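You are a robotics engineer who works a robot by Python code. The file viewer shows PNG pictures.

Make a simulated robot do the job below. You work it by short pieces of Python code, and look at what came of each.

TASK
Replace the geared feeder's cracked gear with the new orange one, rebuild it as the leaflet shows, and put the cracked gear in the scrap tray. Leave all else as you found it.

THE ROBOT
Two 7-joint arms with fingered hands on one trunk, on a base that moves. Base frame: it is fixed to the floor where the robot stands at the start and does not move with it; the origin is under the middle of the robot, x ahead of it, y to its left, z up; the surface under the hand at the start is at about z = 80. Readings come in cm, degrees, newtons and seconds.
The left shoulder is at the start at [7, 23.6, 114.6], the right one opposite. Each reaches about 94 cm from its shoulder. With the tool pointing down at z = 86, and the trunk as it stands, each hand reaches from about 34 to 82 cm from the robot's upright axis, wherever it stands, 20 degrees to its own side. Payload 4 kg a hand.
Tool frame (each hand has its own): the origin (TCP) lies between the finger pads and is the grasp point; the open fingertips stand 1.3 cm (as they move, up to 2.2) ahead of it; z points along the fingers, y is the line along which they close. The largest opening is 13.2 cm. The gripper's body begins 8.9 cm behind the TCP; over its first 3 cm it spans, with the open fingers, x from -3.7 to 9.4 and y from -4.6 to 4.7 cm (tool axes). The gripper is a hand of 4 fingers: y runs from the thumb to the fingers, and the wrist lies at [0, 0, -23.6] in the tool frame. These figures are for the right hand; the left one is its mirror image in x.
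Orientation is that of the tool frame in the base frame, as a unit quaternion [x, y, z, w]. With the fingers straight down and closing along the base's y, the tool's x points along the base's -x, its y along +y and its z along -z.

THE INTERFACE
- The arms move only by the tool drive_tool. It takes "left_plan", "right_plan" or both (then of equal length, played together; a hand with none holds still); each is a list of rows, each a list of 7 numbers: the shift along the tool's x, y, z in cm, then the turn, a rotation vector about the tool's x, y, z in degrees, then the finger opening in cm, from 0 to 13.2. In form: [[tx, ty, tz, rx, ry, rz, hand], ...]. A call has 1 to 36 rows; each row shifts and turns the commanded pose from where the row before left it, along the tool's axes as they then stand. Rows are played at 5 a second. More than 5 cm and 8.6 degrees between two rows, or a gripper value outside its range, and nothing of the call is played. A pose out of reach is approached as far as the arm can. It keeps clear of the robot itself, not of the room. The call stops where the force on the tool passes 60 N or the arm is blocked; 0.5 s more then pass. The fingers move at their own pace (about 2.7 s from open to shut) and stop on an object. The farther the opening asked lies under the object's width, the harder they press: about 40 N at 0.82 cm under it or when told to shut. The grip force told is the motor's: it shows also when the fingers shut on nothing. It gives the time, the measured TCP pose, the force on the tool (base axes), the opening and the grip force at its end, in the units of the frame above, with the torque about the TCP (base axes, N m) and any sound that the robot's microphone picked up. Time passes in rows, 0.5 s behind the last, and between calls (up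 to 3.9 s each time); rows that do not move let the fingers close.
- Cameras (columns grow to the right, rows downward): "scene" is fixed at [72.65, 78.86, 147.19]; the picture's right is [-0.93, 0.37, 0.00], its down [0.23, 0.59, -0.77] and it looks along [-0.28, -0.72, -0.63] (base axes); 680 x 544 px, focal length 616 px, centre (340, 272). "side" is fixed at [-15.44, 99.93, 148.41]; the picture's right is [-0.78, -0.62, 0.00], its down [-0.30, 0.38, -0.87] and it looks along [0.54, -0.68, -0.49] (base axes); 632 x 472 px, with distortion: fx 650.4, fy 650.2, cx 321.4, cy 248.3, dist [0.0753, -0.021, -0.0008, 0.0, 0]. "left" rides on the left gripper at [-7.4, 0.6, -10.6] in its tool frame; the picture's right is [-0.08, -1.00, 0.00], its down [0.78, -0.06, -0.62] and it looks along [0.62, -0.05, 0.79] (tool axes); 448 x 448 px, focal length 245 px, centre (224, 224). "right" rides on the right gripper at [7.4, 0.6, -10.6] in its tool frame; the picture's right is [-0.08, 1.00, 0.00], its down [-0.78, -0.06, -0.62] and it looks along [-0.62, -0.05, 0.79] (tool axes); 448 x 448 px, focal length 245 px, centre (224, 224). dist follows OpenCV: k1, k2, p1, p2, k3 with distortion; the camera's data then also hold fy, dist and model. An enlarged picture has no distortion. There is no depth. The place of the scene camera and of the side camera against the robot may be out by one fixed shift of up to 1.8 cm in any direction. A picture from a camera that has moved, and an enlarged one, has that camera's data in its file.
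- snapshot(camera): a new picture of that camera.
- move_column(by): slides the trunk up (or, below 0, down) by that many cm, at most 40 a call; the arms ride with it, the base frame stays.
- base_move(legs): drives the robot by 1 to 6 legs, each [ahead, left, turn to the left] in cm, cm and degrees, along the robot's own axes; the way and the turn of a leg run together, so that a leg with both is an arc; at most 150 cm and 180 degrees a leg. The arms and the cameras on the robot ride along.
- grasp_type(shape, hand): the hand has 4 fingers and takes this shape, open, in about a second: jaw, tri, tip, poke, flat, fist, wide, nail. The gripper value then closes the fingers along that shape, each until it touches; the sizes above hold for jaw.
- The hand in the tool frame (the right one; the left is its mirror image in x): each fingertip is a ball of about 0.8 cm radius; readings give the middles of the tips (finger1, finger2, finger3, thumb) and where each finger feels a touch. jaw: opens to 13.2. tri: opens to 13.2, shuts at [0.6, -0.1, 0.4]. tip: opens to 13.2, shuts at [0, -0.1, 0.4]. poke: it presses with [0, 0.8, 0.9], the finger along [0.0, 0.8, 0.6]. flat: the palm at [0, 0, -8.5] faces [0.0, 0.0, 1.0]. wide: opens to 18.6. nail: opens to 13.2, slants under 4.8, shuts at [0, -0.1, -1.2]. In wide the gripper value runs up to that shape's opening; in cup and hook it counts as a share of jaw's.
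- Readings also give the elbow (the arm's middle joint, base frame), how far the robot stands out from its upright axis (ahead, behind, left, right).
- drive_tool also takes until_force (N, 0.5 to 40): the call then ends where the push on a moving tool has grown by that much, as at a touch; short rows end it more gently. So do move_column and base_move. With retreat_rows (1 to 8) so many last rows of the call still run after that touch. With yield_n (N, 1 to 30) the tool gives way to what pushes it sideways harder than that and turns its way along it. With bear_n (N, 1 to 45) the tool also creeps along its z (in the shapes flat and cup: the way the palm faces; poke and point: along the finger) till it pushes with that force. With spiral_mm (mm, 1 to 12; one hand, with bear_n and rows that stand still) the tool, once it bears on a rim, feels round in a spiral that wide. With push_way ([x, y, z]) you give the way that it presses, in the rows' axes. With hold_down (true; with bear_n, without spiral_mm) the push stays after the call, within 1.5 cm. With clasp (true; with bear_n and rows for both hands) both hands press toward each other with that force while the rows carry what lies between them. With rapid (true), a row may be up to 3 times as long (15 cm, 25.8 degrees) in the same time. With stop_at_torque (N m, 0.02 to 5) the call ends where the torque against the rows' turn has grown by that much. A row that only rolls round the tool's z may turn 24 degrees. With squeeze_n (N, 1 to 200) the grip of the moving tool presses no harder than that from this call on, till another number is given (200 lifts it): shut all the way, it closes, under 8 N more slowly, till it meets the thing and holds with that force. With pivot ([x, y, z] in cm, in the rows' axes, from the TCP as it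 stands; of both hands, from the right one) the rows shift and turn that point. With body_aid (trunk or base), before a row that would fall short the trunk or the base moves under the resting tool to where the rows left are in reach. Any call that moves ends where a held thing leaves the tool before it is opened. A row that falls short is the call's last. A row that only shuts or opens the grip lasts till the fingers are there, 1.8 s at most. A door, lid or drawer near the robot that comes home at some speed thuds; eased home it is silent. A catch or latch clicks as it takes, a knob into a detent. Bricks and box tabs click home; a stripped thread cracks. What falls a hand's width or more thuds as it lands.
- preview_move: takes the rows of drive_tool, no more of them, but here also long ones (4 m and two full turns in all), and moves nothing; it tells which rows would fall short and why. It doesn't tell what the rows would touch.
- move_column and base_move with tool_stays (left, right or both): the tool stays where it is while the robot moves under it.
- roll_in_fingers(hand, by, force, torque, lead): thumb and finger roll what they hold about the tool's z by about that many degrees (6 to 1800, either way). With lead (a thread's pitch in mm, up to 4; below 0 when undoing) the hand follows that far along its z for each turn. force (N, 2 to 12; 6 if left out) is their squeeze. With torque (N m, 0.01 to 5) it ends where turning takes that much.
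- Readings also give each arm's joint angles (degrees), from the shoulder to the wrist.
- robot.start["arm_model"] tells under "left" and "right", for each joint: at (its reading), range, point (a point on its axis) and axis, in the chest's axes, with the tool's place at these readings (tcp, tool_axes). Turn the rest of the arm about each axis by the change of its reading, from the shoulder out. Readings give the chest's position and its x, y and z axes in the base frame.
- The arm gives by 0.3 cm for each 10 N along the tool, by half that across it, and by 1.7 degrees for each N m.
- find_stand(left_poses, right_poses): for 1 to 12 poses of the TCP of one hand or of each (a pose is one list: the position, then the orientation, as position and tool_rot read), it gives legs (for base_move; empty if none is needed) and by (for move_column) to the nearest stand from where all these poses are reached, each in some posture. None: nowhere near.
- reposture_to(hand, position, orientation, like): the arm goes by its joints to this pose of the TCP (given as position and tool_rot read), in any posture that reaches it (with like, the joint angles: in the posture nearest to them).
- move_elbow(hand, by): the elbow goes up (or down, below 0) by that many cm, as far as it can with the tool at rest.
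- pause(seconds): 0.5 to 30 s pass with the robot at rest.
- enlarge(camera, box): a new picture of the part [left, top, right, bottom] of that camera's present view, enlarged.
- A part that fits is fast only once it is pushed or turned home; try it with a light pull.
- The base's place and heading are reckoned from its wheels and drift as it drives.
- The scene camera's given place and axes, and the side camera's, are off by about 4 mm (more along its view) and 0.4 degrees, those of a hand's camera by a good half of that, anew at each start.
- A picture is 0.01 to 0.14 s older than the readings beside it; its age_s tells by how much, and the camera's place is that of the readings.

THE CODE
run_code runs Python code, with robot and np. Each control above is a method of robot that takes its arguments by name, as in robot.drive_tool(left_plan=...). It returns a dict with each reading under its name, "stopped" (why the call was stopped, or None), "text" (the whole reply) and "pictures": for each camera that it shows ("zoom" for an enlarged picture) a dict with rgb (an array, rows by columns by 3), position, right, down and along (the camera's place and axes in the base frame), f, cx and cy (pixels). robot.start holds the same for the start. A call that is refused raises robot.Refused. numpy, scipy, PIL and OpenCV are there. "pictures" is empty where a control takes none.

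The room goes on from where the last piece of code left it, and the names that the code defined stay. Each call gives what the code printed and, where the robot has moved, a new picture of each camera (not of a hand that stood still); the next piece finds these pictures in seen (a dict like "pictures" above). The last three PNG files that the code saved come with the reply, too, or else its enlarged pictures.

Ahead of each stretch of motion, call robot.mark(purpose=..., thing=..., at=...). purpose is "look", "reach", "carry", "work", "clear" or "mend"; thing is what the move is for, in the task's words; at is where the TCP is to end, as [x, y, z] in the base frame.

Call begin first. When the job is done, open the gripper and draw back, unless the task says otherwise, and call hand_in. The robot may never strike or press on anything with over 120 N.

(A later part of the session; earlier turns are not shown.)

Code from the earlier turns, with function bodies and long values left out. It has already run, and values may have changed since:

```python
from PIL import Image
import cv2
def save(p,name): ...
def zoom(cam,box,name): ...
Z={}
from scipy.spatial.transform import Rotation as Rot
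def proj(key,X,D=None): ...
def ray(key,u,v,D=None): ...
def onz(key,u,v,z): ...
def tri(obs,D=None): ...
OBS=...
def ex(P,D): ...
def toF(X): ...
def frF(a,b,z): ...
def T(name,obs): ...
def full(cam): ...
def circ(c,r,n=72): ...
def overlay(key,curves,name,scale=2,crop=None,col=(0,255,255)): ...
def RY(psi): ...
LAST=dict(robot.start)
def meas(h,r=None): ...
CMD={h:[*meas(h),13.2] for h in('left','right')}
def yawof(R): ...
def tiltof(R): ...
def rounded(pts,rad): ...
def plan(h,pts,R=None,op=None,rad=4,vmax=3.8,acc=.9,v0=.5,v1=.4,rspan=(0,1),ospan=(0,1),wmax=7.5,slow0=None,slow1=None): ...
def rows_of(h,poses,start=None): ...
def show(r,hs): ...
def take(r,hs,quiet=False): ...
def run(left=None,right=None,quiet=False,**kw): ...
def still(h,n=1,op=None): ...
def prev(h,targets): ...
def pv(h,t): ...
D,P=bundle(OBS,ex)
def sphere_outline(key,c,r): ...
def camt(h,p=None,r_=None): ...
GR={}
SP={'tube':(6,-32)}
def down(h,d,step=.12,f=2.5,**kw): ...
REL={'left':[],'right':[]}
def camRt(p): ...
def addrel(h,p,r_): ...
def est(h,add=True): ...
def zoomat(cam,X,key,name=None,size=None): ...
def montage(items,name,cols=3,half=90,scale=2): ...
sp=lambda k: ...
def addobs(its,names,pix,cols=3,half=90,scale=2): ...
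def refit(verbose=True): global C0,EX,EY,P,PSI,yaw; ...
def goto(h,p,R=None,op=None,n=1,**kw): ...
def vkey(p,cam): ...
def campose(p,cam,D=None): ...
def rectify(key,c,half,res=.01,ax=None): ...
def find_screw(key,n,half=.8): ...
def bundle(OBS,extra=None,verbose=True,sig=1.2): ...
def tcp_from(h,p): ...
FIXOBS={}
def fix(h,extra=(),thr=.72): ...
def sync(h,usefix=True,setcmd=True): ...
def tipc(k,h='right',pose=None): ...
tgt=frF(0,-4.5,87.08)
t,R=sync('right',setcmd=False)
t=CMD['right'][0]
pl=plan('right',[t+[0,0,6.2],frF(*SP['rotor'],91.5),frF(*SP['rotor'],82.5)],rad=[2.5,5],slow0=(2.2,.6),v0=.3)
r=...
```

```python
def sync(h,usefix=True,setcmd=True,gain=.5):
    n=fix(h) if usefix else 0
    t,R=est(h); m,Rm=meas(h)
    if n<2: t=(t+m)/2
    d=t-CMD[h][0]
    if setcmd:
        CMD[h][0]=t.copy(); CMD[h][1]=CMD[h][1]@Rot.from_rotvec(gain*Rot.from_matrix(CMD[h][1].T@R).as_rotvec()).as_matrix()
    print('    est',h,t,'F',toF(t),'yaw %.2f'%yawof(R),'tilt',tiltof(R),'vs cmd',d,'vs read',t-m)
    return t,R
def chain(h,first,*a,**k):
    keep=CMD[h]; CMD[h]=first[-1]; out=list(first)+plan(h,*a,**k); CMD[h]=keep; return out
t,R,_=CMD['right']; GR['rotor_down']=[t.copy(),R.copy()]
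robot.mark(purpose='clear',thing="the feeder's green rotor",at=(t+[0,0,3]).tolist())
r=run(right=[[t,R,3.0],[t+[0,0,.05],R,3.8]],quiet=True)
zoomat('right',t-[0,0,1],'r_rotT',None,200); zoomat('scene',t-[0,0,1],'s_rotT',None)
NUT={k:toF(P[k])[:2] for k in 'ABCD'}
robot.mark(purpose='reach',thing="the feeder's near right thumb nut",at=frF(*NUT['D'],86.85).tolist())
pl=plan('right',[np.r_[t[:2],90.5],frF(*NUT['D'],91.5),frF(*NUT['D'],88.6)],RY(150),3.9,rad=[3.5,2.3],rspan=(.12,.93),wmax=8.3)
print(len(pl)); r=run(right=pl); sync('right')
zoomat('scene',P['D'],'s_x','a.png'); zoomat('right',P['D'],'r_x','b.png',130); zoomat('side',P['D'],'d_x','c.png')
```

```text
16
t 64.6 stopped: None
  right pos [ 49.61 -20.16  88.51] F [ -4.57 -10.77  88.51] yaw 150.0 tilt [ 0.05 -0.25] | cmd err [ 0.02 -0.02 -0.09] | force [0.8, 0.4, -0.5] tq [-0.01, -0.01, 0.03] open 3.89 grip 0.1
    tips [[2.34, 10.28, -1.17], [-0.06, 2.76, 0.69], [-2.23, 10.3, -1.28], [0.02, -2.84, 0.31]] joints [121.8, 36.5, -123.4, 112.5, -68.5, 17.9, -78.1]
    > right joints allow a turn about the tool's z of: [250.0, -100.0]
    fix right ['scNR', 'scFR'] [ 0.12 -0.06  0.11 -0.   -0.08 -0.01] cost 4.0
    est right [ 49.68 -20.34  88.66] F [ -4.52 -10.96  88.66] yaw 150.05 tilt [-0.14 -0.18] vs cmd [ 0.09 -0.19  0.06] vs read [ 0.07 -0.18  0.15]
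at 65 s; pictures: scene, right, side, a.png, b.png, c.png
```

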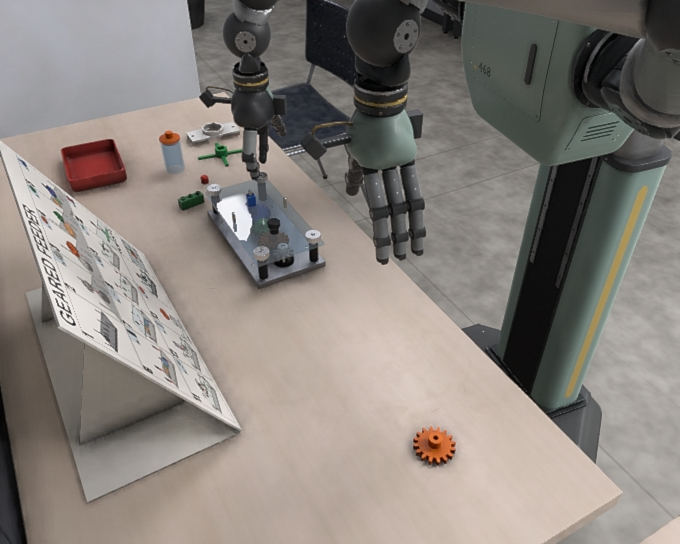

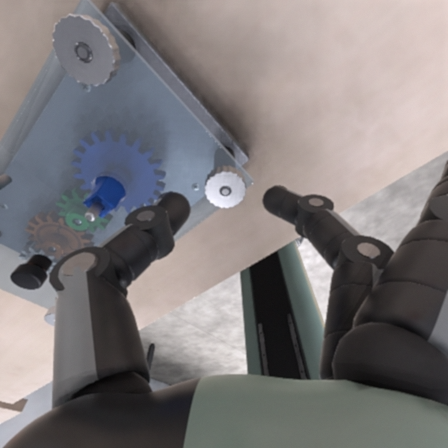

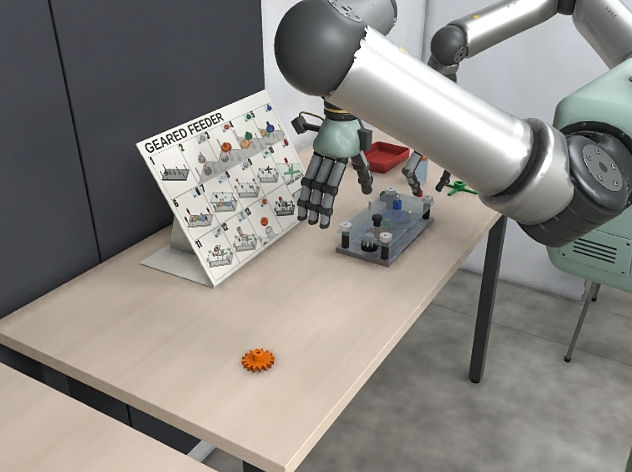

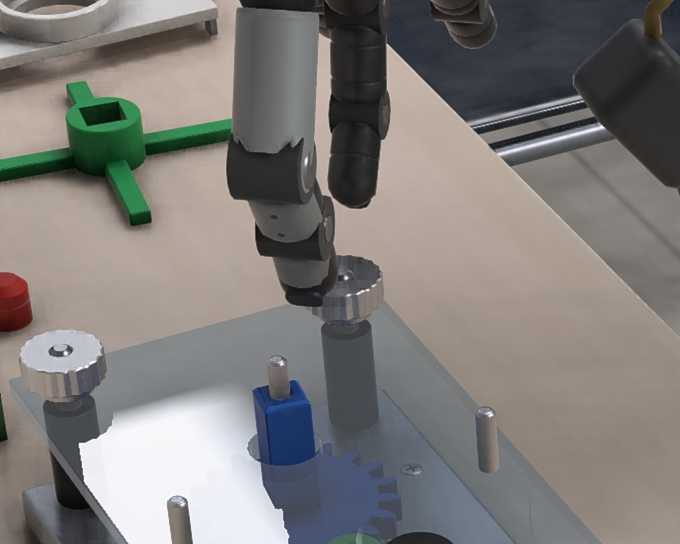

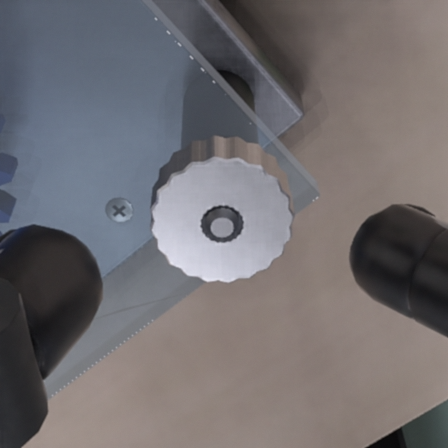

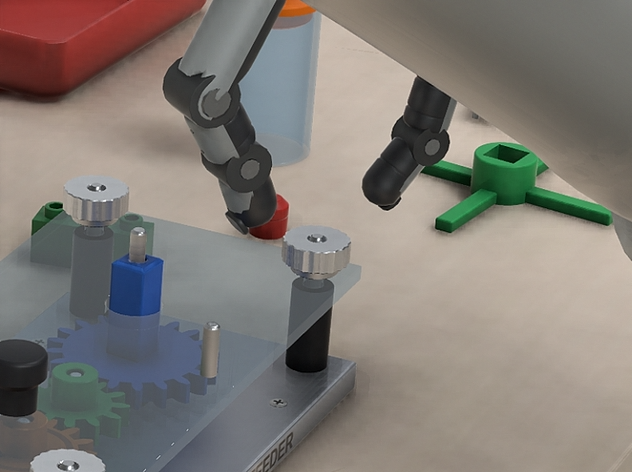

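```python
its=[]
for n in ['C','D']:
    zoomat('right',P[n],'r10'+n); its.append(('r10'+n,P[n]))
P['axle']=frF(0,-4.5,88.15); zoomat('right',P['axle'],'r10ax'); Z['s10']=Z['s_x']; Z['d10']=Z['d_x']
its+=[('r10ax',P['axle']),('s10',P['axle']),('d10',P['axle']),('r_rot0',P['axle'])]
montage(its,'a.png')
print(np.array([x[0] for x in REL['right']]), np.mean([x[0] for x in REL['right']],0))
```

```text
[[  7.17   0.63 -10.66]
 [  7.26   0.57 -10.47]
 [  7.25   0.43 -10.59]
 [  7.18   0.42 -10.61]
 [  7.33   0.44 -10.65]
 [  7.47   0.25 -10.48]
 [  7.39   0.57 -10.64]
 [  7.45   0.28 -10.65]
 [  7.35   0.47 -10.59]
 [  7.35   0.41 -10.59]
 [  7.27   0.66 -10.6 ]
 [  7.21   0.53 -10.6 ]
 [  7.31   0.35 -10.54]
 [  7.41   0.39 -10.68]
 [  7.4    0.52 -10.74]
 [  7.38   0.58 -10.62]] [  7.32   0.47 -10.61]
at 65 s; pictures: a.png
```

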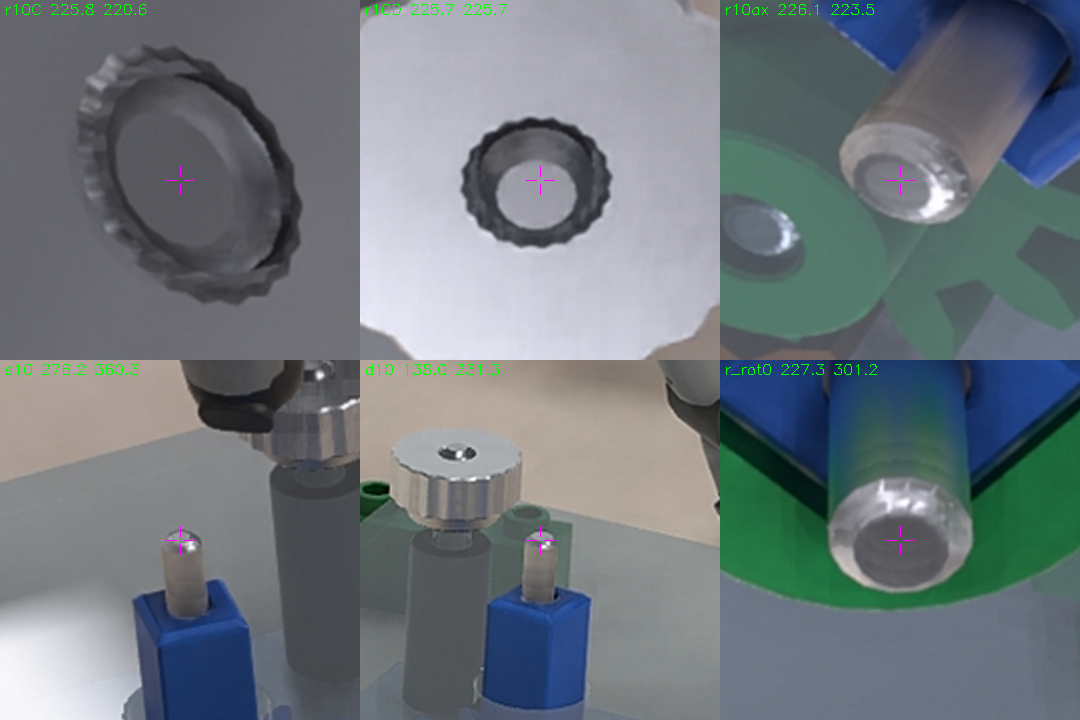

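```python
addobs(its,['C','D','axle','axle','axle','axle'],[(172,176),(535,194),(891,184),(181,536),(540,536),(901,548)])
for n,l in FIXOBS.items():
    for o in l:
        if not o[0].startswith('rf1s') and o[0] not in [x[0] for x in OBS[n]]: OBS[n].append(o)
FIXOBS={}
refit()
t,R=tcp_from('right',Z['r_now']); print(toF(t),toF(meas('right')[0]),toF(P['D']))
```

```text
shift [ 0.22 -0.22 -1.08] cost 39.56944015926002
scene [ 0.1   0.07  0.66 -0.3   0.08  0.03] [0.23 0.21 0.28 0.13 0.12 0.1 ]
side [-0.19 -0.15 -0.12  0.29 -0.06  0.03] [0.22 0.22 0.31 0.1  0.11 0.1 ]
left [-0.09 -0.15 -0.18  0.08 -0.05 -0.07] [0.12 0.11 0.14 0.14 0.13 0.12]
right [-0.17  0.04 -0.1  -0.03  0.23  0.1 ] [0.04 0.1  0.12 0.07 0.09 0.09]
('left', (51.82, 19.88, 111.75)) [ 0.03  0.02 -0.01  0.04 -0.03  0.01]
('right', (37.89, -17.18, 109.25)) [ 0.02 -0.04  0.06  0.01 -0.07 -0.02]
('right', (45.37, -9.68, 103.06)) [-0.   -0.06 -0.03  0.05  0.02  0.03]
('right', (49.67, -19.86, 97.65)) [-0.    0.03 -0.04 -0.02  0.01 -0.02]
('right', (49.69, -19.7, 97.69)) [-0.03 -0.01 -0.03 -0.01  0.07  0.  ]
('right', (49.8, -19.66, 100.29)) [-0.09 -0.09 -0.06 -0.1   0.05  0.04]
('right', (52.72, -16.61, 97.43)) [ 0.03  0.06 -0.04 -0.02  0.05 -0.06]
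('right', (53.31, -16.78, 97.13)) [-0.05  0.    0.07  0.07  0.05  0.01]
('right', (53.67, -20.62, 101.74)) [-0.02  0.14  0.03  0.11  0.01  0.04]
('right', (53.85, -20.7, 99.23)) [ 0.04 -0.04 -0.05  0.01 -0.03  0.01]
('right', (53.86, -20.85, 99.15)) [ 0.    0.01 -0.02  0.02  0.   -0.02]
('right', (55.7, -24.31, 99.15)) [ 0.07 -0.04  0.11  0.04 -0.09  0.03]
A [46.76  1.13 86.57] sd [0.05 0.06 0.15] max res 1.2
B [55.88  2.32 86.58] sd [0.05 0.06 0.16] max res 0.3
C [ 58.66 -18.93  86.59] sd [0.04 0.04 0.16] max res 0.6
D [ 49.54 -20.12  86.6 ] sd [0.04 0.04 0.16] max res 1.6
pinN [ 48.02 -10.01  87.19] sd [0.04 0.04 0.15] max res 1.6
pinF [57.54 -8.77 87.2 ] sd [0.04 0.04 0.15] max res 0.7
lid [52.69 -9.42 94.97] sd [0.05 0.05 0.15] max res 2.3
knob [52.   -3.52 87.35] sd [0.04 0.07 0.16] max res 1.0
newg [45.07 40.55 82.01] sd [0.1  0.17 0.17] max res 0.2
scNL [46.87 -2.72 81.26] sd [0.04 0.05 0.16] max res 1.1
scFL [56.78 -1.44 81.27] sd [0.04 0.05 0.16] max res 0.8
scFR [ 58.59 -15.3   81.26] sd [0.04 0.04 0.16] max res 1.0
scNR [ 48.67 -16.59  81.26] sd [0.04 0.04 0.16] max res 0.7
axle [ 53.3  -13.37  88.22] sd [0.04 0.04 0.15] max res 0.8
C0 [52.71 -8.9   0.  ] psi 7.452694199245528
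{'A': [-4.6, 10.72, 86.57], 'B': [4.6, 10.71, 86.58], 'C': [4.6, -10.71, 86.59], 'D': [-4.6, -10.72, 86.6], 'pinN': [-4.79, -0.49, 87.19], 'pinF': [4.8, -0.5, 87.2], 'lid': [-0.09, -0.51, 94.97], 'knob': [-0.01, 5.43, 87.35], 'newg': [-1.17, 50.03, 82.01], 'scNL': [-5.0, 6.89, 81.26], 'scFL': [5.0, 6.87, 81.27], 'scFR': [5.0, -7.11, 81.26], 'scNR': [-5.01, -7.11, 81.26], 'axle': [0.01, -4.51, 88.22]}
[ -4.54 -10.93  88.66] [ -4.54 -10.76  88.51] [ -4.6  -10.72  86.6 ]
at 65 s; pictures: none, as the robot has not moved
```

```python
zoomat('right',t-[0,0,.45],'r_x',None,150)
overlay('r_x',tipc('r_x',pose=(t,R))+[np.array([t-[0,0,.45]]),np.array([P['D']+[0,0,1.6]])],'a.png',2)
overlay('s10',tipc('s10',pose=(t,R)),'b.png',4,(230,120,450,340)); overlay('d10',tipc('d10',pose=(t,R)),'c.png',4,(190,100,460,290))
```

```text
at 65 s; pictures: a.png, b.png, c.png
```

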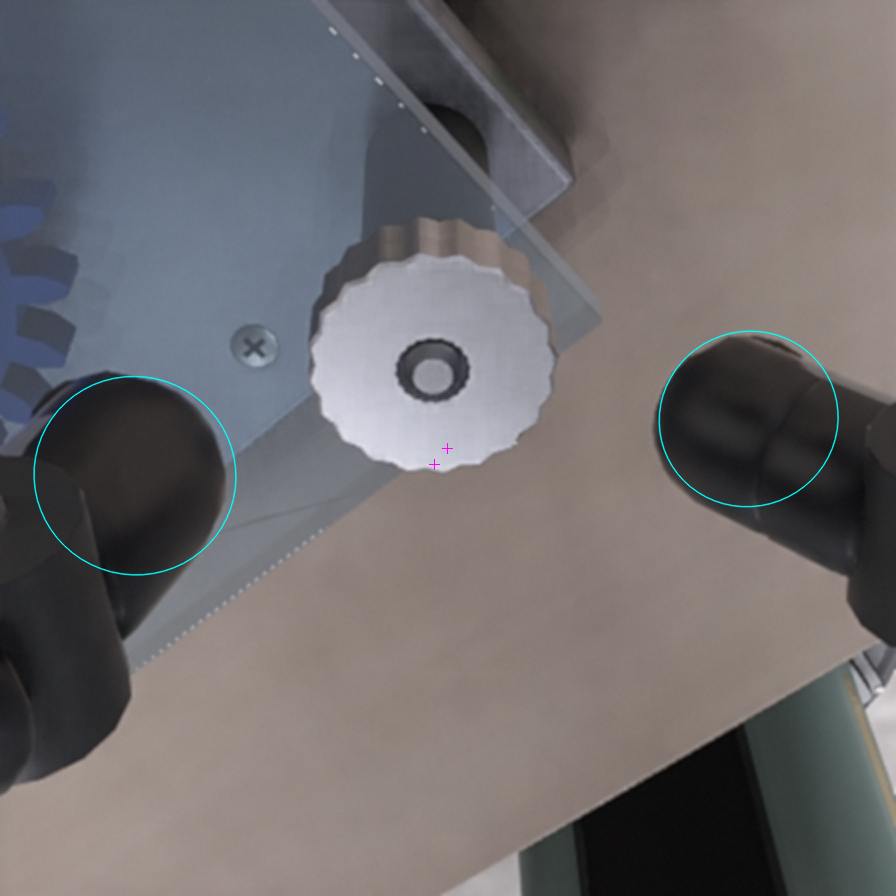

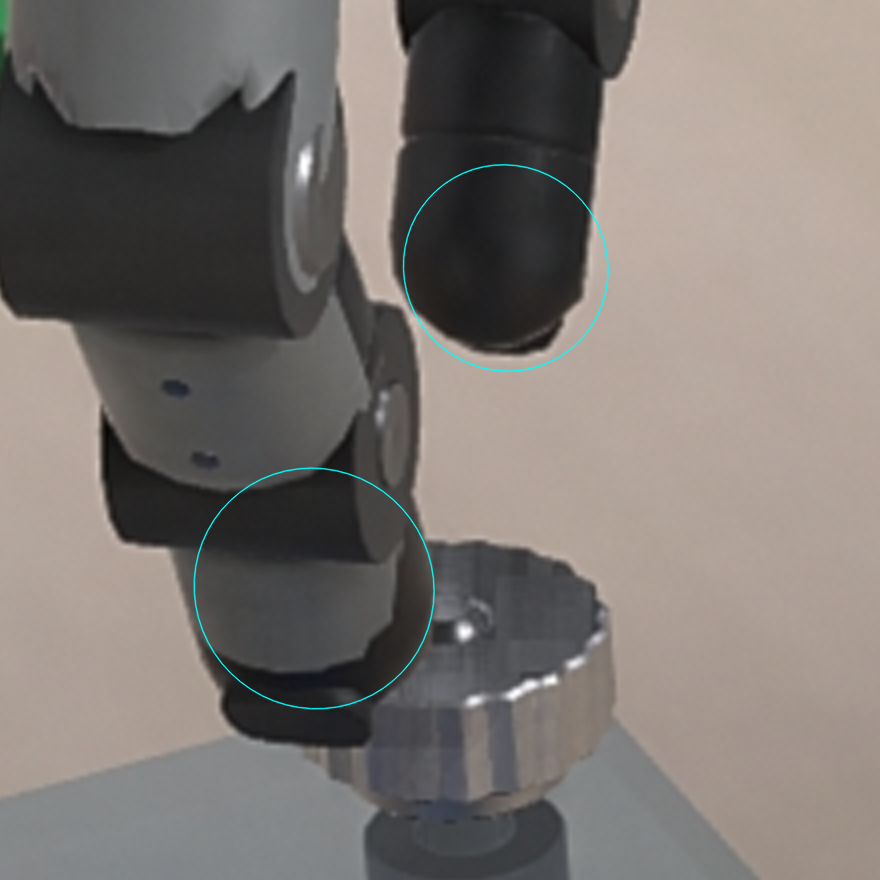

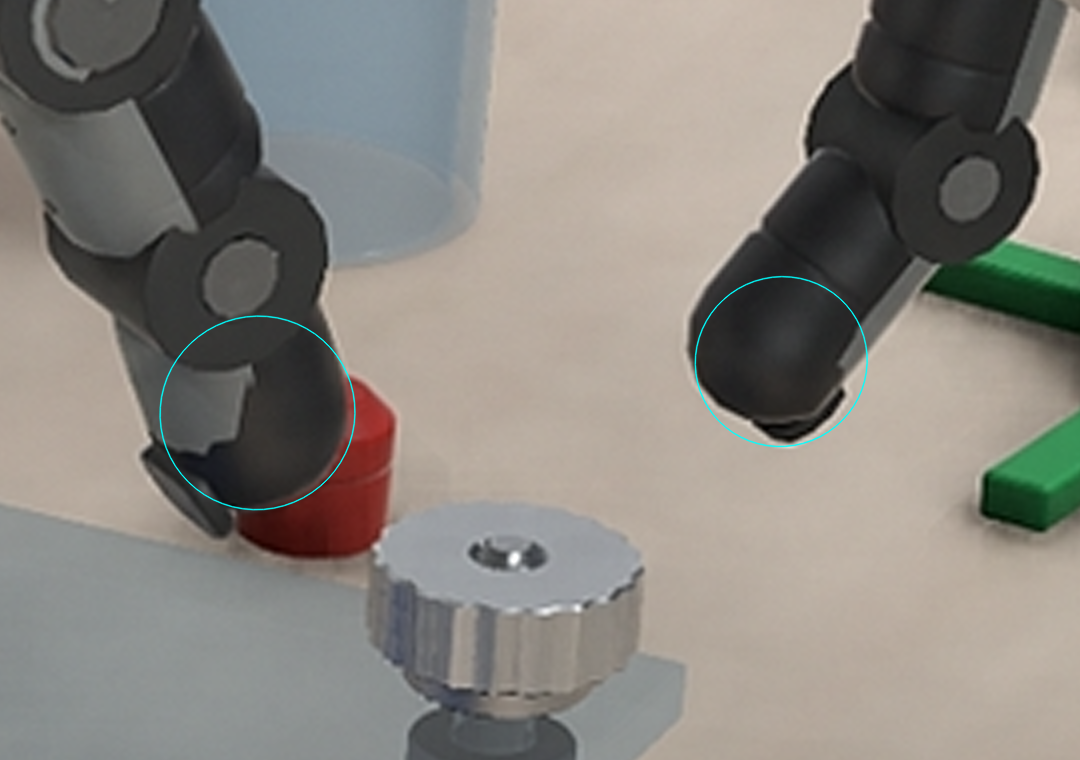

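```python
NUT={k:toF(P[k])[:2] for k in 'ABCD'}
def pinch_at(X,R,h='right'): return np.asarray(X,float)+.06*R[:,1]
CMD['right'][0]=t.copy()
tgt=pinch_at(frF(*NUT['D'],86.86),RY(150))
pl=plan('right',[tgt+[0,0,.8],tgt],RY(150),3.5,rad=.3,v0=.5,v1=.25,vmax=.5)
r=run(right=pl,until_force=3); 
if not r['stopped']: sync('right',setcmd=False)
print('target',toF(tgt))
zoomat('side',P['D'],'d_n0','a.png'); zoomat('right',P['D'],'r_n0','b.png',110)
```

```text
t 66.7 stopped: None
  right pos [ 49.5  -20.05  86.63] F [ -4.63 -10.64  86.63] yaw 150.0 tilt [ 0.08 -0.14] | cmd err [-0.01  0.13 -0.23] | force [0.5, 0.5, 0.2] tq [0.02, -0.01, 0.0] open 3.43 grip 0.1
    tips [[2.33, 9.83, -0.82], [-0.04, 2.51, 0.49], [-2.23, 10.3, -1.28], [-0.05, -2.7, 0.35]] joints [119.5, 36.4, -123.9, 112.5, -67.2, 15.7, -77.8]
    > right joints allow a turn about the tool's z of: [250.0, -100.0]
    est right [ 49.55 -20.13  86.67] F [ -4.59 -10.73  86.67] yaw 150.05 tilt [ 0.02 -0.23] vs cmd [ 0.04  0.04 -0.19] vs read [ 0.05 -0.08  0.04]
target [ -4.64 -10.77  86.86]
at 67 s; pictures: scene, right, side, a.png, b.png
```

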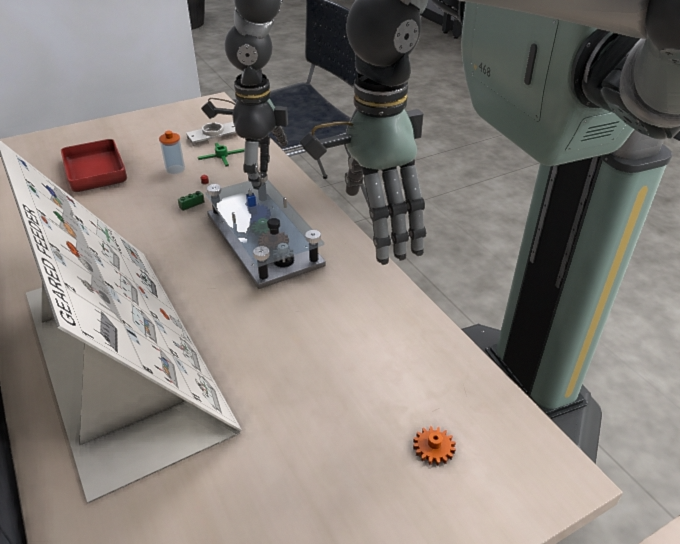

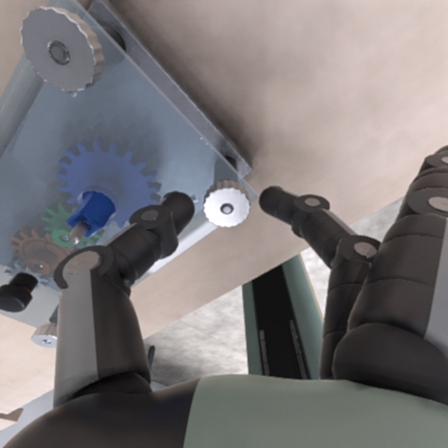

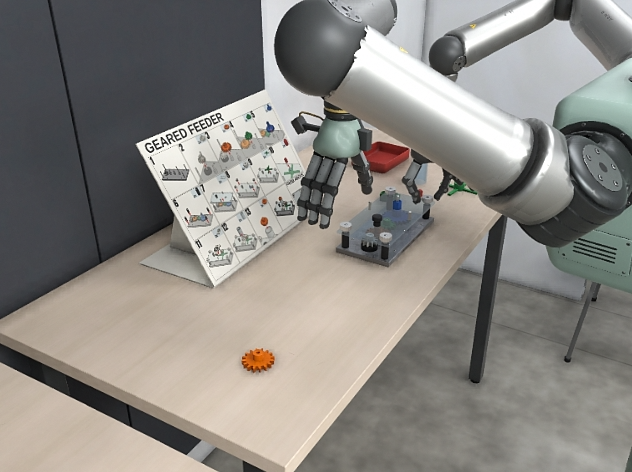

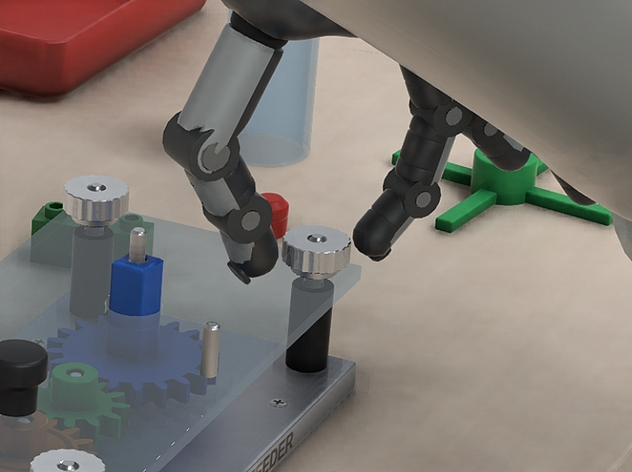

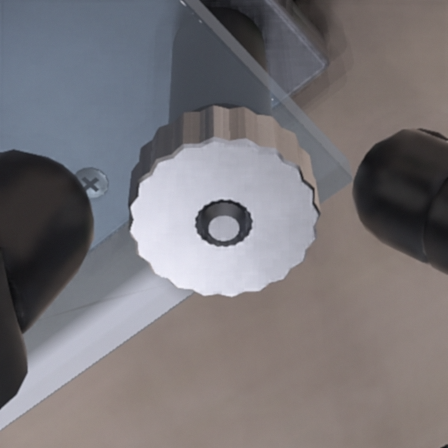

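```python
robot.mark(purpose='work',thing="the feeder's near right thumb nut",at=CMD['right'][0].tolist())
r=take(robot.roll_in_fingers(hand='right',by=-360,force=9),['right']); CMD['right'][2]=r['right_opening']
sync('right',setcmd=False)
zoomat('side',P['D'],'d_n1','a.png'); zoomat('right',P['D'],'r_n1','b.png',110)
```

```text
t 94.5 stopped: None
  right pos [ 49.35 -20.05  86.63] F [ -4.78 -10.62  86.63] yaw 149.9 tilt [-0.19  0.17] | cmd err [-0.16  0.13 -0.23] | force [-0.6, 0.4, -0.4] tq [-0.01, -0.01, 0.0] open 2.84 grip 0.1
    tips [[2.31, 10.18, -1.14], [-0.05, 2.12, 0.51], [-2.23, 9.82, -0.92], [0.03, -2.18, 0.43]] joints [104.7, 41.4, -103.0, 110.5, -82.9, 9.1, -81.4]
    > left_mean force: [0.17, 0.06, 0.04]
    > right_mean force: [0.19, -0.05, -0.01]
    > fingers rolled: -360.0
    > strokes: 3
    est right [ 49.45 -20.09  86.64] F [ -4.69 -10.67  86.64] yaw 149.82 tilt [-0.11  0.36] vs cmd [-0.06  0.08 -0.22] vs read [ 0.1  -0.04  0.01]
at 95 s; pictures: scene, right, side, a.png, b.png
```

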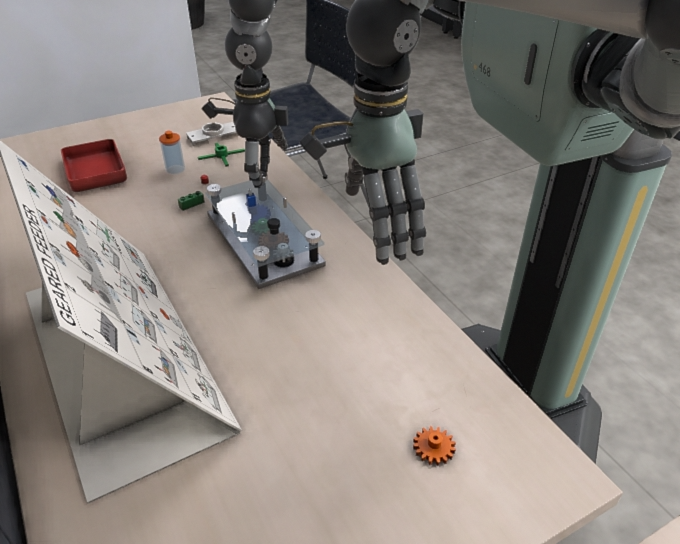

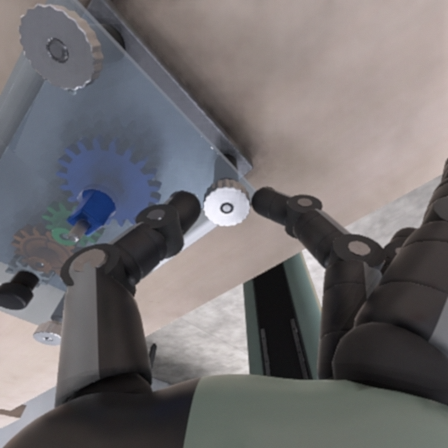

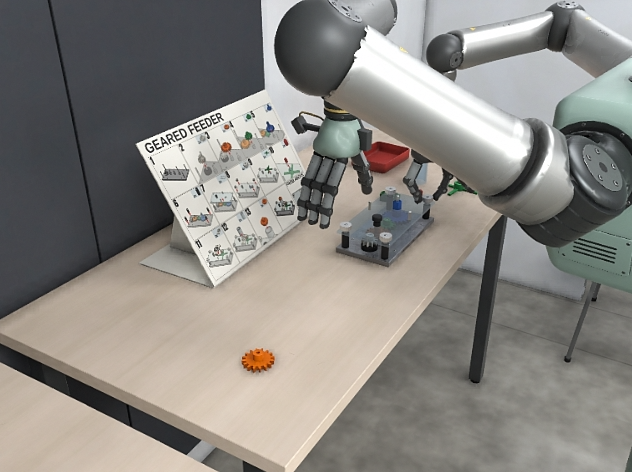

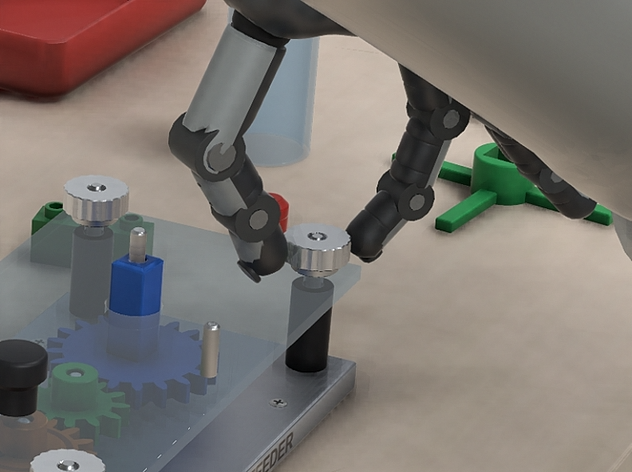

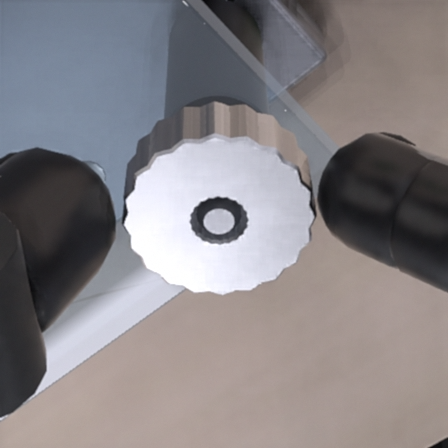

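```python
print(LAST['text'])
def nutcurves(k,dz): 
    c=P[k].copy(); return [circ([c[0],c[1],86.5+dz],1.25),circ([c[0],c[1],85.6+dz],1.25)]
ims=[]
for k in ('d_n0','d_n1'):
    u,v=proj(k,P['D']); u=int(u); v=int(v); im=np.asarray(Z[k]['rgb']).astype(np.uint8)[v-25:v+65,u-45:u+45]
    im=cv2.resize(im,None,fx=7,fy=7,interpolation=cv2.INTER_CUBIC)
    for y in range(0,630,70): cv2.line(im,(0,y),(20,y),(255,0,0),1)
    ims.append(im)
Image.fromarray(np.hstack(ims)).save('a.png')
print(proj('d_n0',P['D'])-proj('d_n0',P['D']+[0,0,1]))
for k in ('d_n0','d_n1'):
    u,v=proj(k,P['D']); g=np.asarray(Z[k]['rgb']).astype(float).mean(2)
    print(k,g[int(v)-18:int(v)+40,int(u)+12:int(u)+18].mean(1).round(0))
```

```text
t: 94.5
left_position: [44.52, 19.53, 101.09]
left_tool_rot: [0.001, 1.0, -0.001, -0.001]
left_contact_force: [0.0, -0.2, -0.6]
left_mean force: [0.17, 0.06, 0.04]
left_ft_torque: [-0.06, -0.02, 0.0]
left_opening: 13.17
left_finger_force: 0.1
left_shape: jaw
left_fingertips: [[-2.35, 7.4, 0.46], [0.0, 7.47, 0.54], [2.24, 7.44, 0.42], [-0.08, -7.56, 0.38]]
left_joint angles: [131.7, 41.2, -108.7, 119.4, -83.6, 31.4, -105.2]
left_elbow: [28.61, 44.1, 132.6]
right_position: [49.35, -20.05, 86.63]
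right_tool_rot: [0.966, -0.26, -0.002, -0.001]
right_contact_force: [-0.6, 0.4, -0.4]
right_mean force: [0.19, -0.05, -0.01]
right_ft_torque: [-0.01, -0.01, 0.0]
right_opening: 2.84
right_finger_force: 0.1
right_shape: tip
right_fingertips: [[2.31, 10.18, -1.14], [-0.05, 2.12, 0.51], [-2.23, 9.82, -0.92], [0.03, -2.18, 0.43]]
right_joint angles: [104.7, 41.4, -103.0, 110.5, -82.9, 9.1, -81.4]
right_elbow: [34.11, -43.94, 121.07]
trunk travel left (down, up): [-62.6, 31.4]
robot x, y, heading: [-0.29, -0.08, -0.1]
stands out: [58.3, 28.8, 51.7, 51.5]
chest position: [0.4, 0.04, 114.58]
chest axes: [[1.0, 0.0, -0.0035], [0.0, 1.0, 0.0], [0.0035, 0.0, 1.0]]
fingers rolled: -360.0
strokes: 3
[-2.07 24.29]
d_n0 [172. 171. 170. 171. 170. 168. 169. 169. 170. 164. 158. 157. 157. 157. 157. 158. 156. 156. 156. 156. 157. 158. 158. 158. 157. 157. 158. 157. 158.
 158. 158. 159. 151. 177. 180. 136. 137. 141. 140. 140. 141. 141. 141. 142. 141. 142. 142. 141. 141. 142. 142. 141. 141. 144. 140. 116. 109. 112.]
d_n1 [158. 157. 157. 158. 157. 156. 157. 156. 157. 157. 158. 158. 158. 158. 158. 158. 159. 159. 159. 159. 159. 158. 158. 158. 157. 159. 158. 158. 160.
 160. 159. 176. 162. 142. 144. 144. 144. 144. 142. 142. 142. 142. 141. 141. 142. 141. 141. 141. 140. 140. 138. 157.  97.  99. 118. 112. 116. 120.]
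at 95 s; pictures: a.png
```

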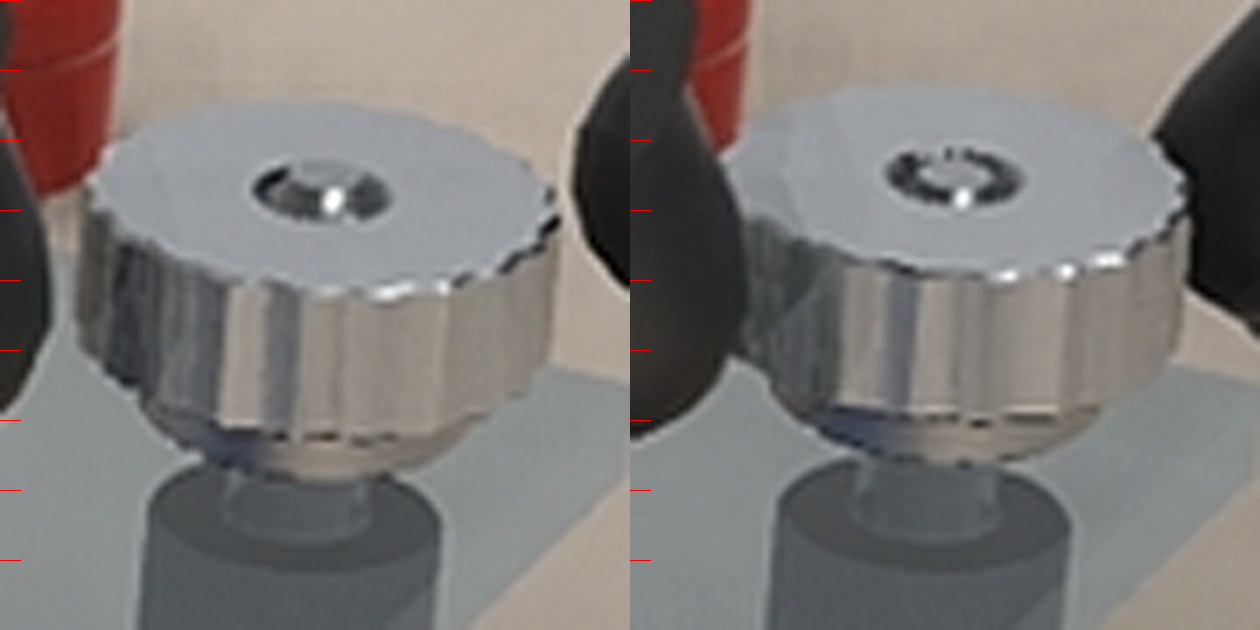

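```python
import time
t0=time.time()
r=take(robot.roll_in_fingers(hand='right',by=-1800,force=8,lead=-1.0),['right']); CMD['right'][2]=r['right_opening']
print(time.time()-t0)
sync('right',setcmd=False)
zoomat('side',P['D'],'d_n2','a.png'); zoomat('right',P['D'],'r_n2','b.png',110)
```

```text
t 168.0 stopped: None
  right pos [ 49.42 -19.98  86.94] F [ -4.7  -10.56  86.94] yaw -139.5 tilt [-0.74 -0.64] | cmd err [-0.09  0.2   0.08] | force [0.1, -0.1, 0.4] tq [-0.02, 0.0, 0.01] open 2.94 grip 0.0
    tips [[2.31, 10.18, -1.14], [0.0, 2.35, 0.46], [-2.23, 9.82, -0.92], [-0.02, -2.54, 0.38]] joints [109.7, 39.5, -108.1, 110.5, -80.7, 12.4, -150.9]
    > left_mean force: [-0.07, -0.26, -0.11]
    > right_mean force: [-0.28, -0.08, -0.26]
    > fingers rolled: -970.0
    > strokes: 6
77.34761571884155
    fix right ['scNR'] [-0.11 -0.03  0.05 -0.02  0.08  0.  ] cost 2.1
    est right [ 49.48 -20.03  86.97] F [ -4.65 -10.62  86.97] yaw -139.62 tilt [-0.75 -0.77] vs cmd [-0.04  0.15  0.11] vs read [ 0.06 -0.05  0.03]
at 168 s; pictures: scene, right, side, a.png, b.png
```

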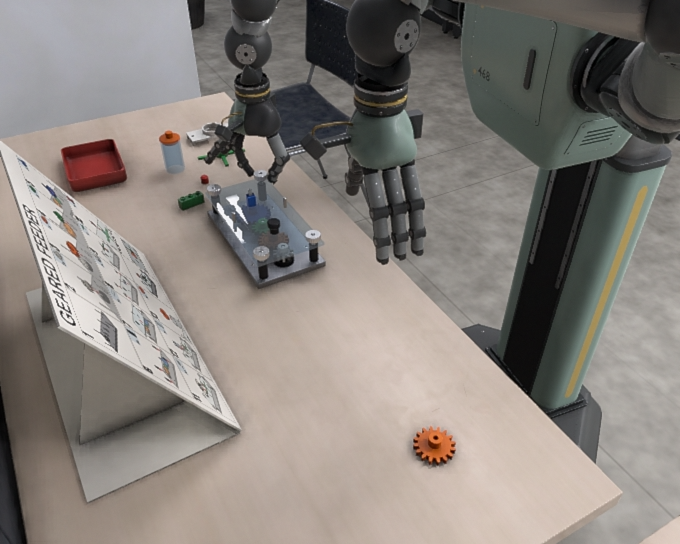

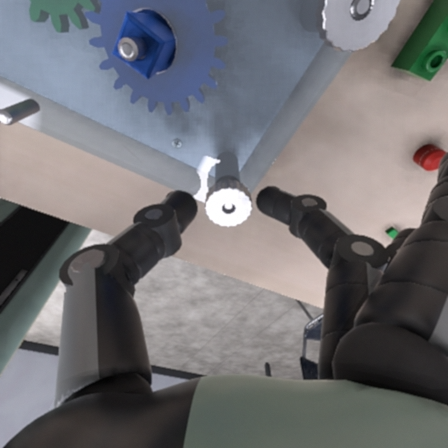

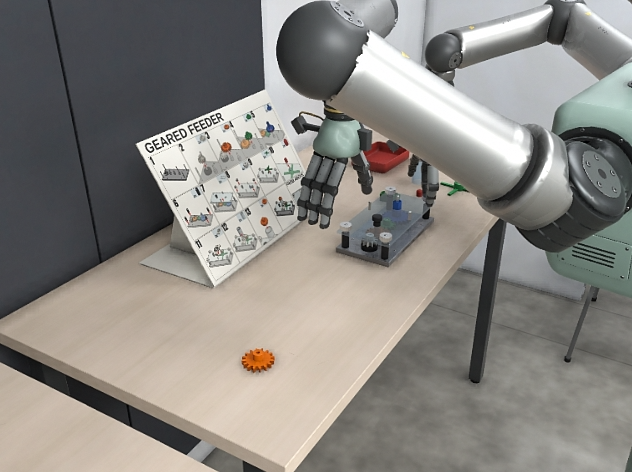

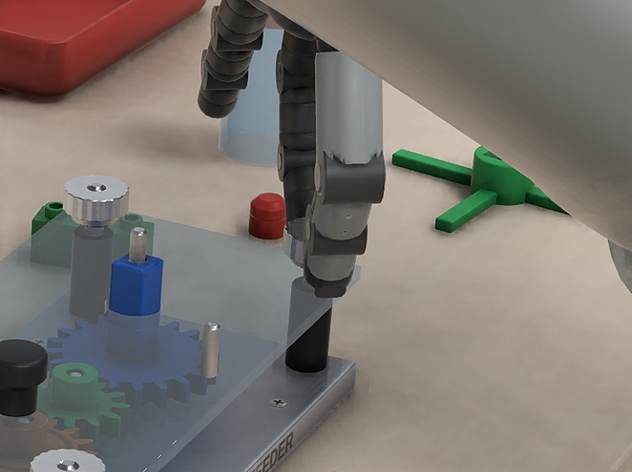

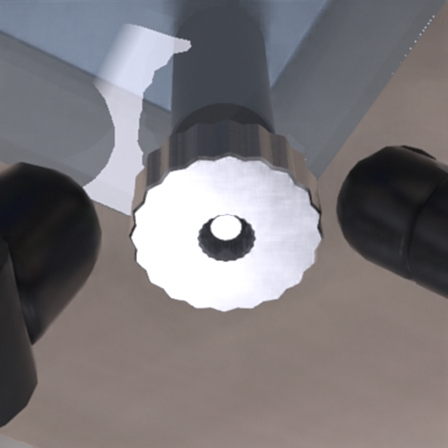

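```python
def rise(key,stud_uv,hole_uv,k):
    # height of the nut's top over the stud's top, from their offset in one picture
    d=np.array(hole_uv,float)-stud_uv; j=proj(key,P[k]+[0,0,.2])-proj(key,P[k]); return .2*(d@j)/(j@j)
print(rise('r_n0',(224,228),(224,222),'D'),rise('r_n1',(219,221),(219,220),'D'),rise('r_n2',(226,227),(227,238.5),'D'))
zoomat('scene',P['D'],'s_n2',None)
overlay('s_n2',nutcurves('D',.37),'a.png',4,(240,170,440,370))
print(LAST['text'][-300:])
```

```text
-0.13725149868523662 -0.022552634425815433 0.26580405981522437
ght_elbow: [34.38, -43.27, 122.53]
trunk travel left (down, up): [-61.7, 32.3]
robot x, y, heading: [-0.29, -0.08, -0.1]
stands out: [59.1, 28.8, 51.6, 50.8]
chest position: [0.36, -0.03, 113.77]
chest axes: [[1.0, 0.0, -0.0035], [0.0, 1.0, 0.0], [0.0035, 0.0, 1.0]]
fingers rolled: -970.0
strokes: 6
at 168 s; pictures: a.png
```

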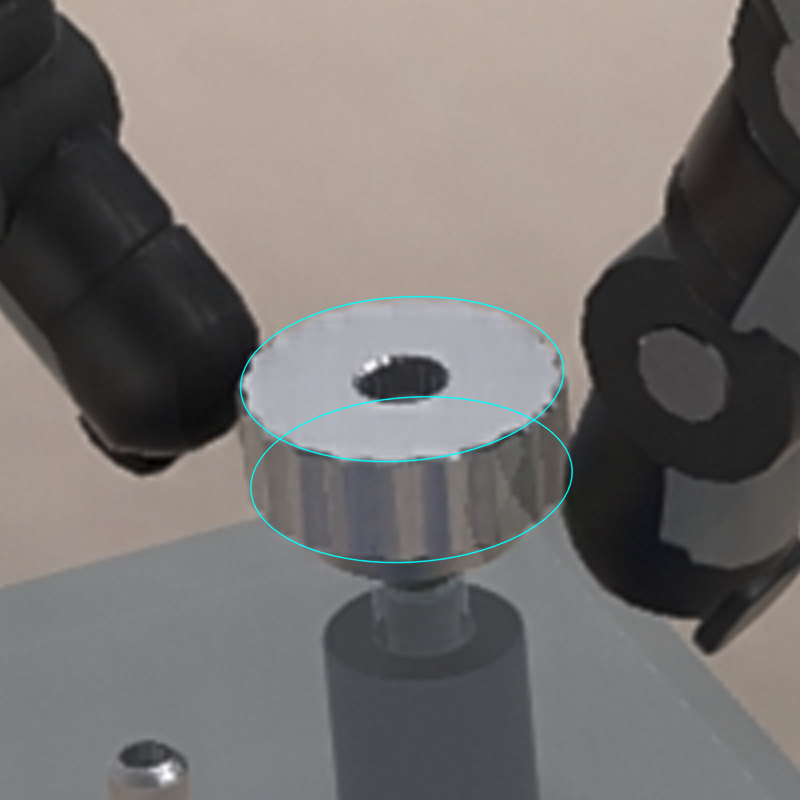

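```python
p=zoom('side',[180,140,230,178],'a.png')
p=zoom('side',[200,128,250,166],'b.png')
p=zoom('scene',[20,170,190,400],'c.png')
```

```text
at 168 s; pictures: a.png, b.png, c.png
```

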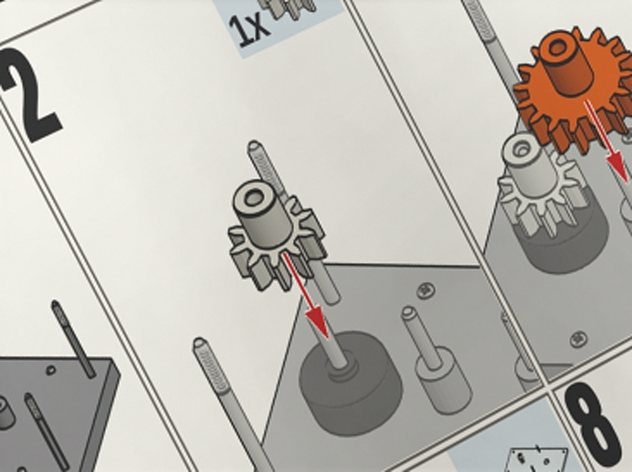

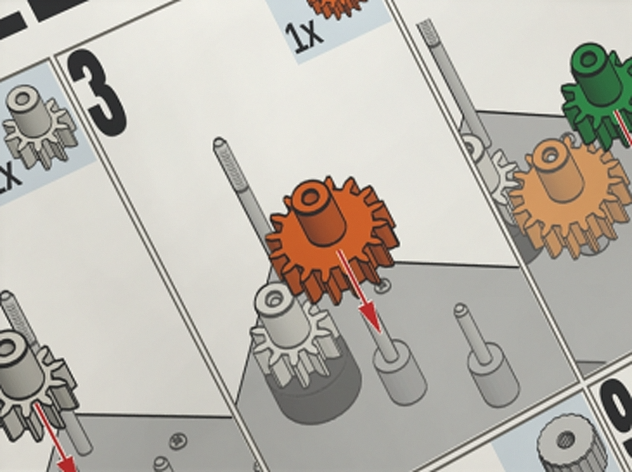

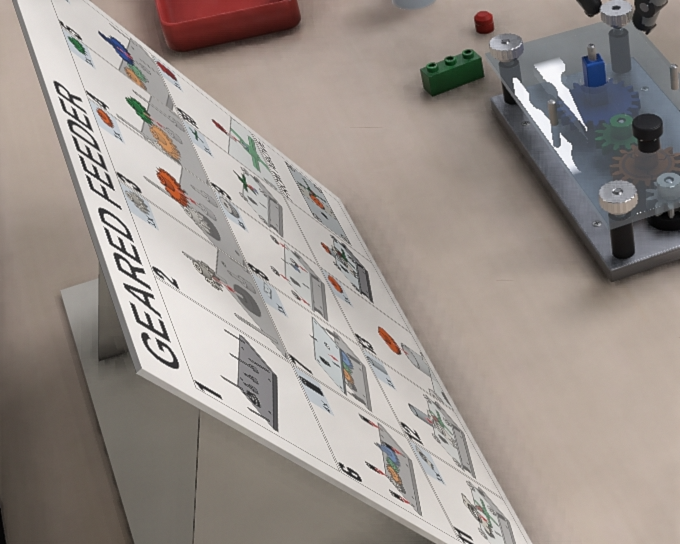

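```python
def turnrows(ang,peak=23.5):
    """signed steps (deg, about base z) with an eased start and end"""
    a=abs(ang); ramp=[7,15]; n=0
    if a<50: st=np.array([1,2,2,1.])
    else:
        n=int(np.ceil((a-2*sum(ramp)-3)/peak)); st=np.array(ramp+[peak]*n+ramp[::-1]+[3.])
    return (st*a/st.sum()*np.sign(ang)).tolist()
def raw(h,rows,quiet=True,**kw):
    r=robot.drive_tool(**{h+'_plan':[[float(x) for x in w] for w in rows]},**kw)
    p,R,o=CMD[h]
    for w in rows: p=p+R@np.array(w[:3],float); R=R@Rot.from_rotvec(w[3:6],degrees=True).as_matrix(); o=w[6]
    CMD[h]=[p,R,o]; take(r,[h],quiet and not r['stopped']); return r
def turn(ang,op): return [[0,0,0,0,0,-s,op] for s in turnrows(ang)]
def holepos(key,k,guess):
    """height of the nut's top from the dark bore in a fixed camera's picture"""
    c=P[k].copy(); c[2]=guess; u,v=proj(key,c); g=np.asarray(Z[key]['rgb']).astype(float).mean(2)
    u0,v0=int(round(u)),int(round(v)); w=g[v0-11:v0+12,u0-16:u0+17]; m=np.clip(np.percentile(w,75)*.75-w,0,None)>0
    if m.sum()<20: return None
    ys,xs=np.nonzero(m); d=np.array([xs.mean()+u0-16+.5-u,ys.mean()+v0-11+.5-v]); j=proj(key,c+[0,0,1])-[u,v]
    return guess+(d@j)/(j@j)
print('now',holepos('s_n2','D',86.87))
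sync('right',gain=1)
ps=220.
robot.mark(purpose='work',thing="the feeder's near right thumb nut",at=frF(*NUT['D'],87.2).tolist())
r=run(right=goto('right',frF(*NUT['D'],87.1),RY(ps),3.3,n=2),quiet=True)
total=1330; H=86.87
for i in range(2):
    r=raw('right',turn(-180,3.3)+[[0,0,0,0,0,0,1.2]]+turn(180,1.2),squeeze_n=10); show(r,['right'])
    if r['stopped']: break
    r=raw('right',[[0,0,0,0,0,0,3.3],[0,0,-.05,0,0,0,3.3]]); total+=180
    zoomat('scene',P['D'],'s_n3'); H=holepos('s_n3','D',H+.05); print('total',total,'top',H)
sync('right',setcmd=False)
overlay('s_n3',nutcurves('D',H-86.5),'a.png',4,(240,170,440,370))
```

```text
now 86.85037201803493
    fix right ['scNR'] [-0.11 -0.03  0.05 -0.02  0.08  0.  ] cost 1.9
    est right [ 49.47 -20.03  86.97] F [ -4.66 -10.61  86.97] yaw -139.61 tilt [-0.75 -0.76] vs cmd [-0.04  0.15  0.11] vs read [ 0.05 -0.05  0.03]
t 174.6 stopped: None
  right pos [ 49.49 -20.15  87.21] F [ -4.65 -10.74  87.21] yaw -140.0 tilt [ 0.08 -0.22] | cmd err [-0.05 -0.03  0.11] | force [-2.4, 2.0, 0.6] tq [0.01, -0.01, 0.0] open 1.96 grip 9.6
    tips [[2.27, 7.8, 0.37], [-0.05, 1.79, 0.47], [-2.29, 8.25, 0.22], [-0.04, -1.88, 0.41]] joints [124.2, 35.0, -127.7, 113.2, -64.3, 18.8, -146.7]
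    > right_touch: [-, [0.0, 1.31, 0.47], -, [-0.05, -1.16, 0.31]]
    > right joints allow a turn about the tool's z of: [320.0, -30.0]
total 1510 top 86.8966683323181
t 182.6 stopped: None
  right pos [ 49.51 -20.19  87.23] F [ -4.64 -10.78  87.23] yaw -139.5 tilt [-0.04  0.11] | cmd err [-0.03 -0.07  0.08] | force [-4.7, -0.8, -0.1] tq [0.01, 0.02, 0.01] open 1.95 grip 9.3
    tips [[2.26, 8.51, 0.1], [0.01, 1.82, 0.43], [-2.28, 7.78, 0.39], [0.0, -1.99, 0.38]] joints [122.5, 36.0, -125.7, 112.9, -65.9, 17.9, -147.8]
    > right_touch: [-, [0.1, 1.18, 0.53], -, [0.01, -1.34, 0.45]]
    > right joints allow a turn about the tool's z of: [320.0, -30.0]
total 1690 top 86.8745064227577
    fix right ['scNR'] [-0.03 -0.08  0.02 -0.05  0.02  0.02] cost 0.9
    est right [ 49.48 -20.02  87.05] F [ -4.65 -10.61  87.05] yaw -139.84 tilt [ 0.24 -0.1 ] vs cmd [-0.06  0.1  -0.15] vs read [ 0.12 -0.11  0.09]
at 185 s; pictures: scene, side, a.png
```

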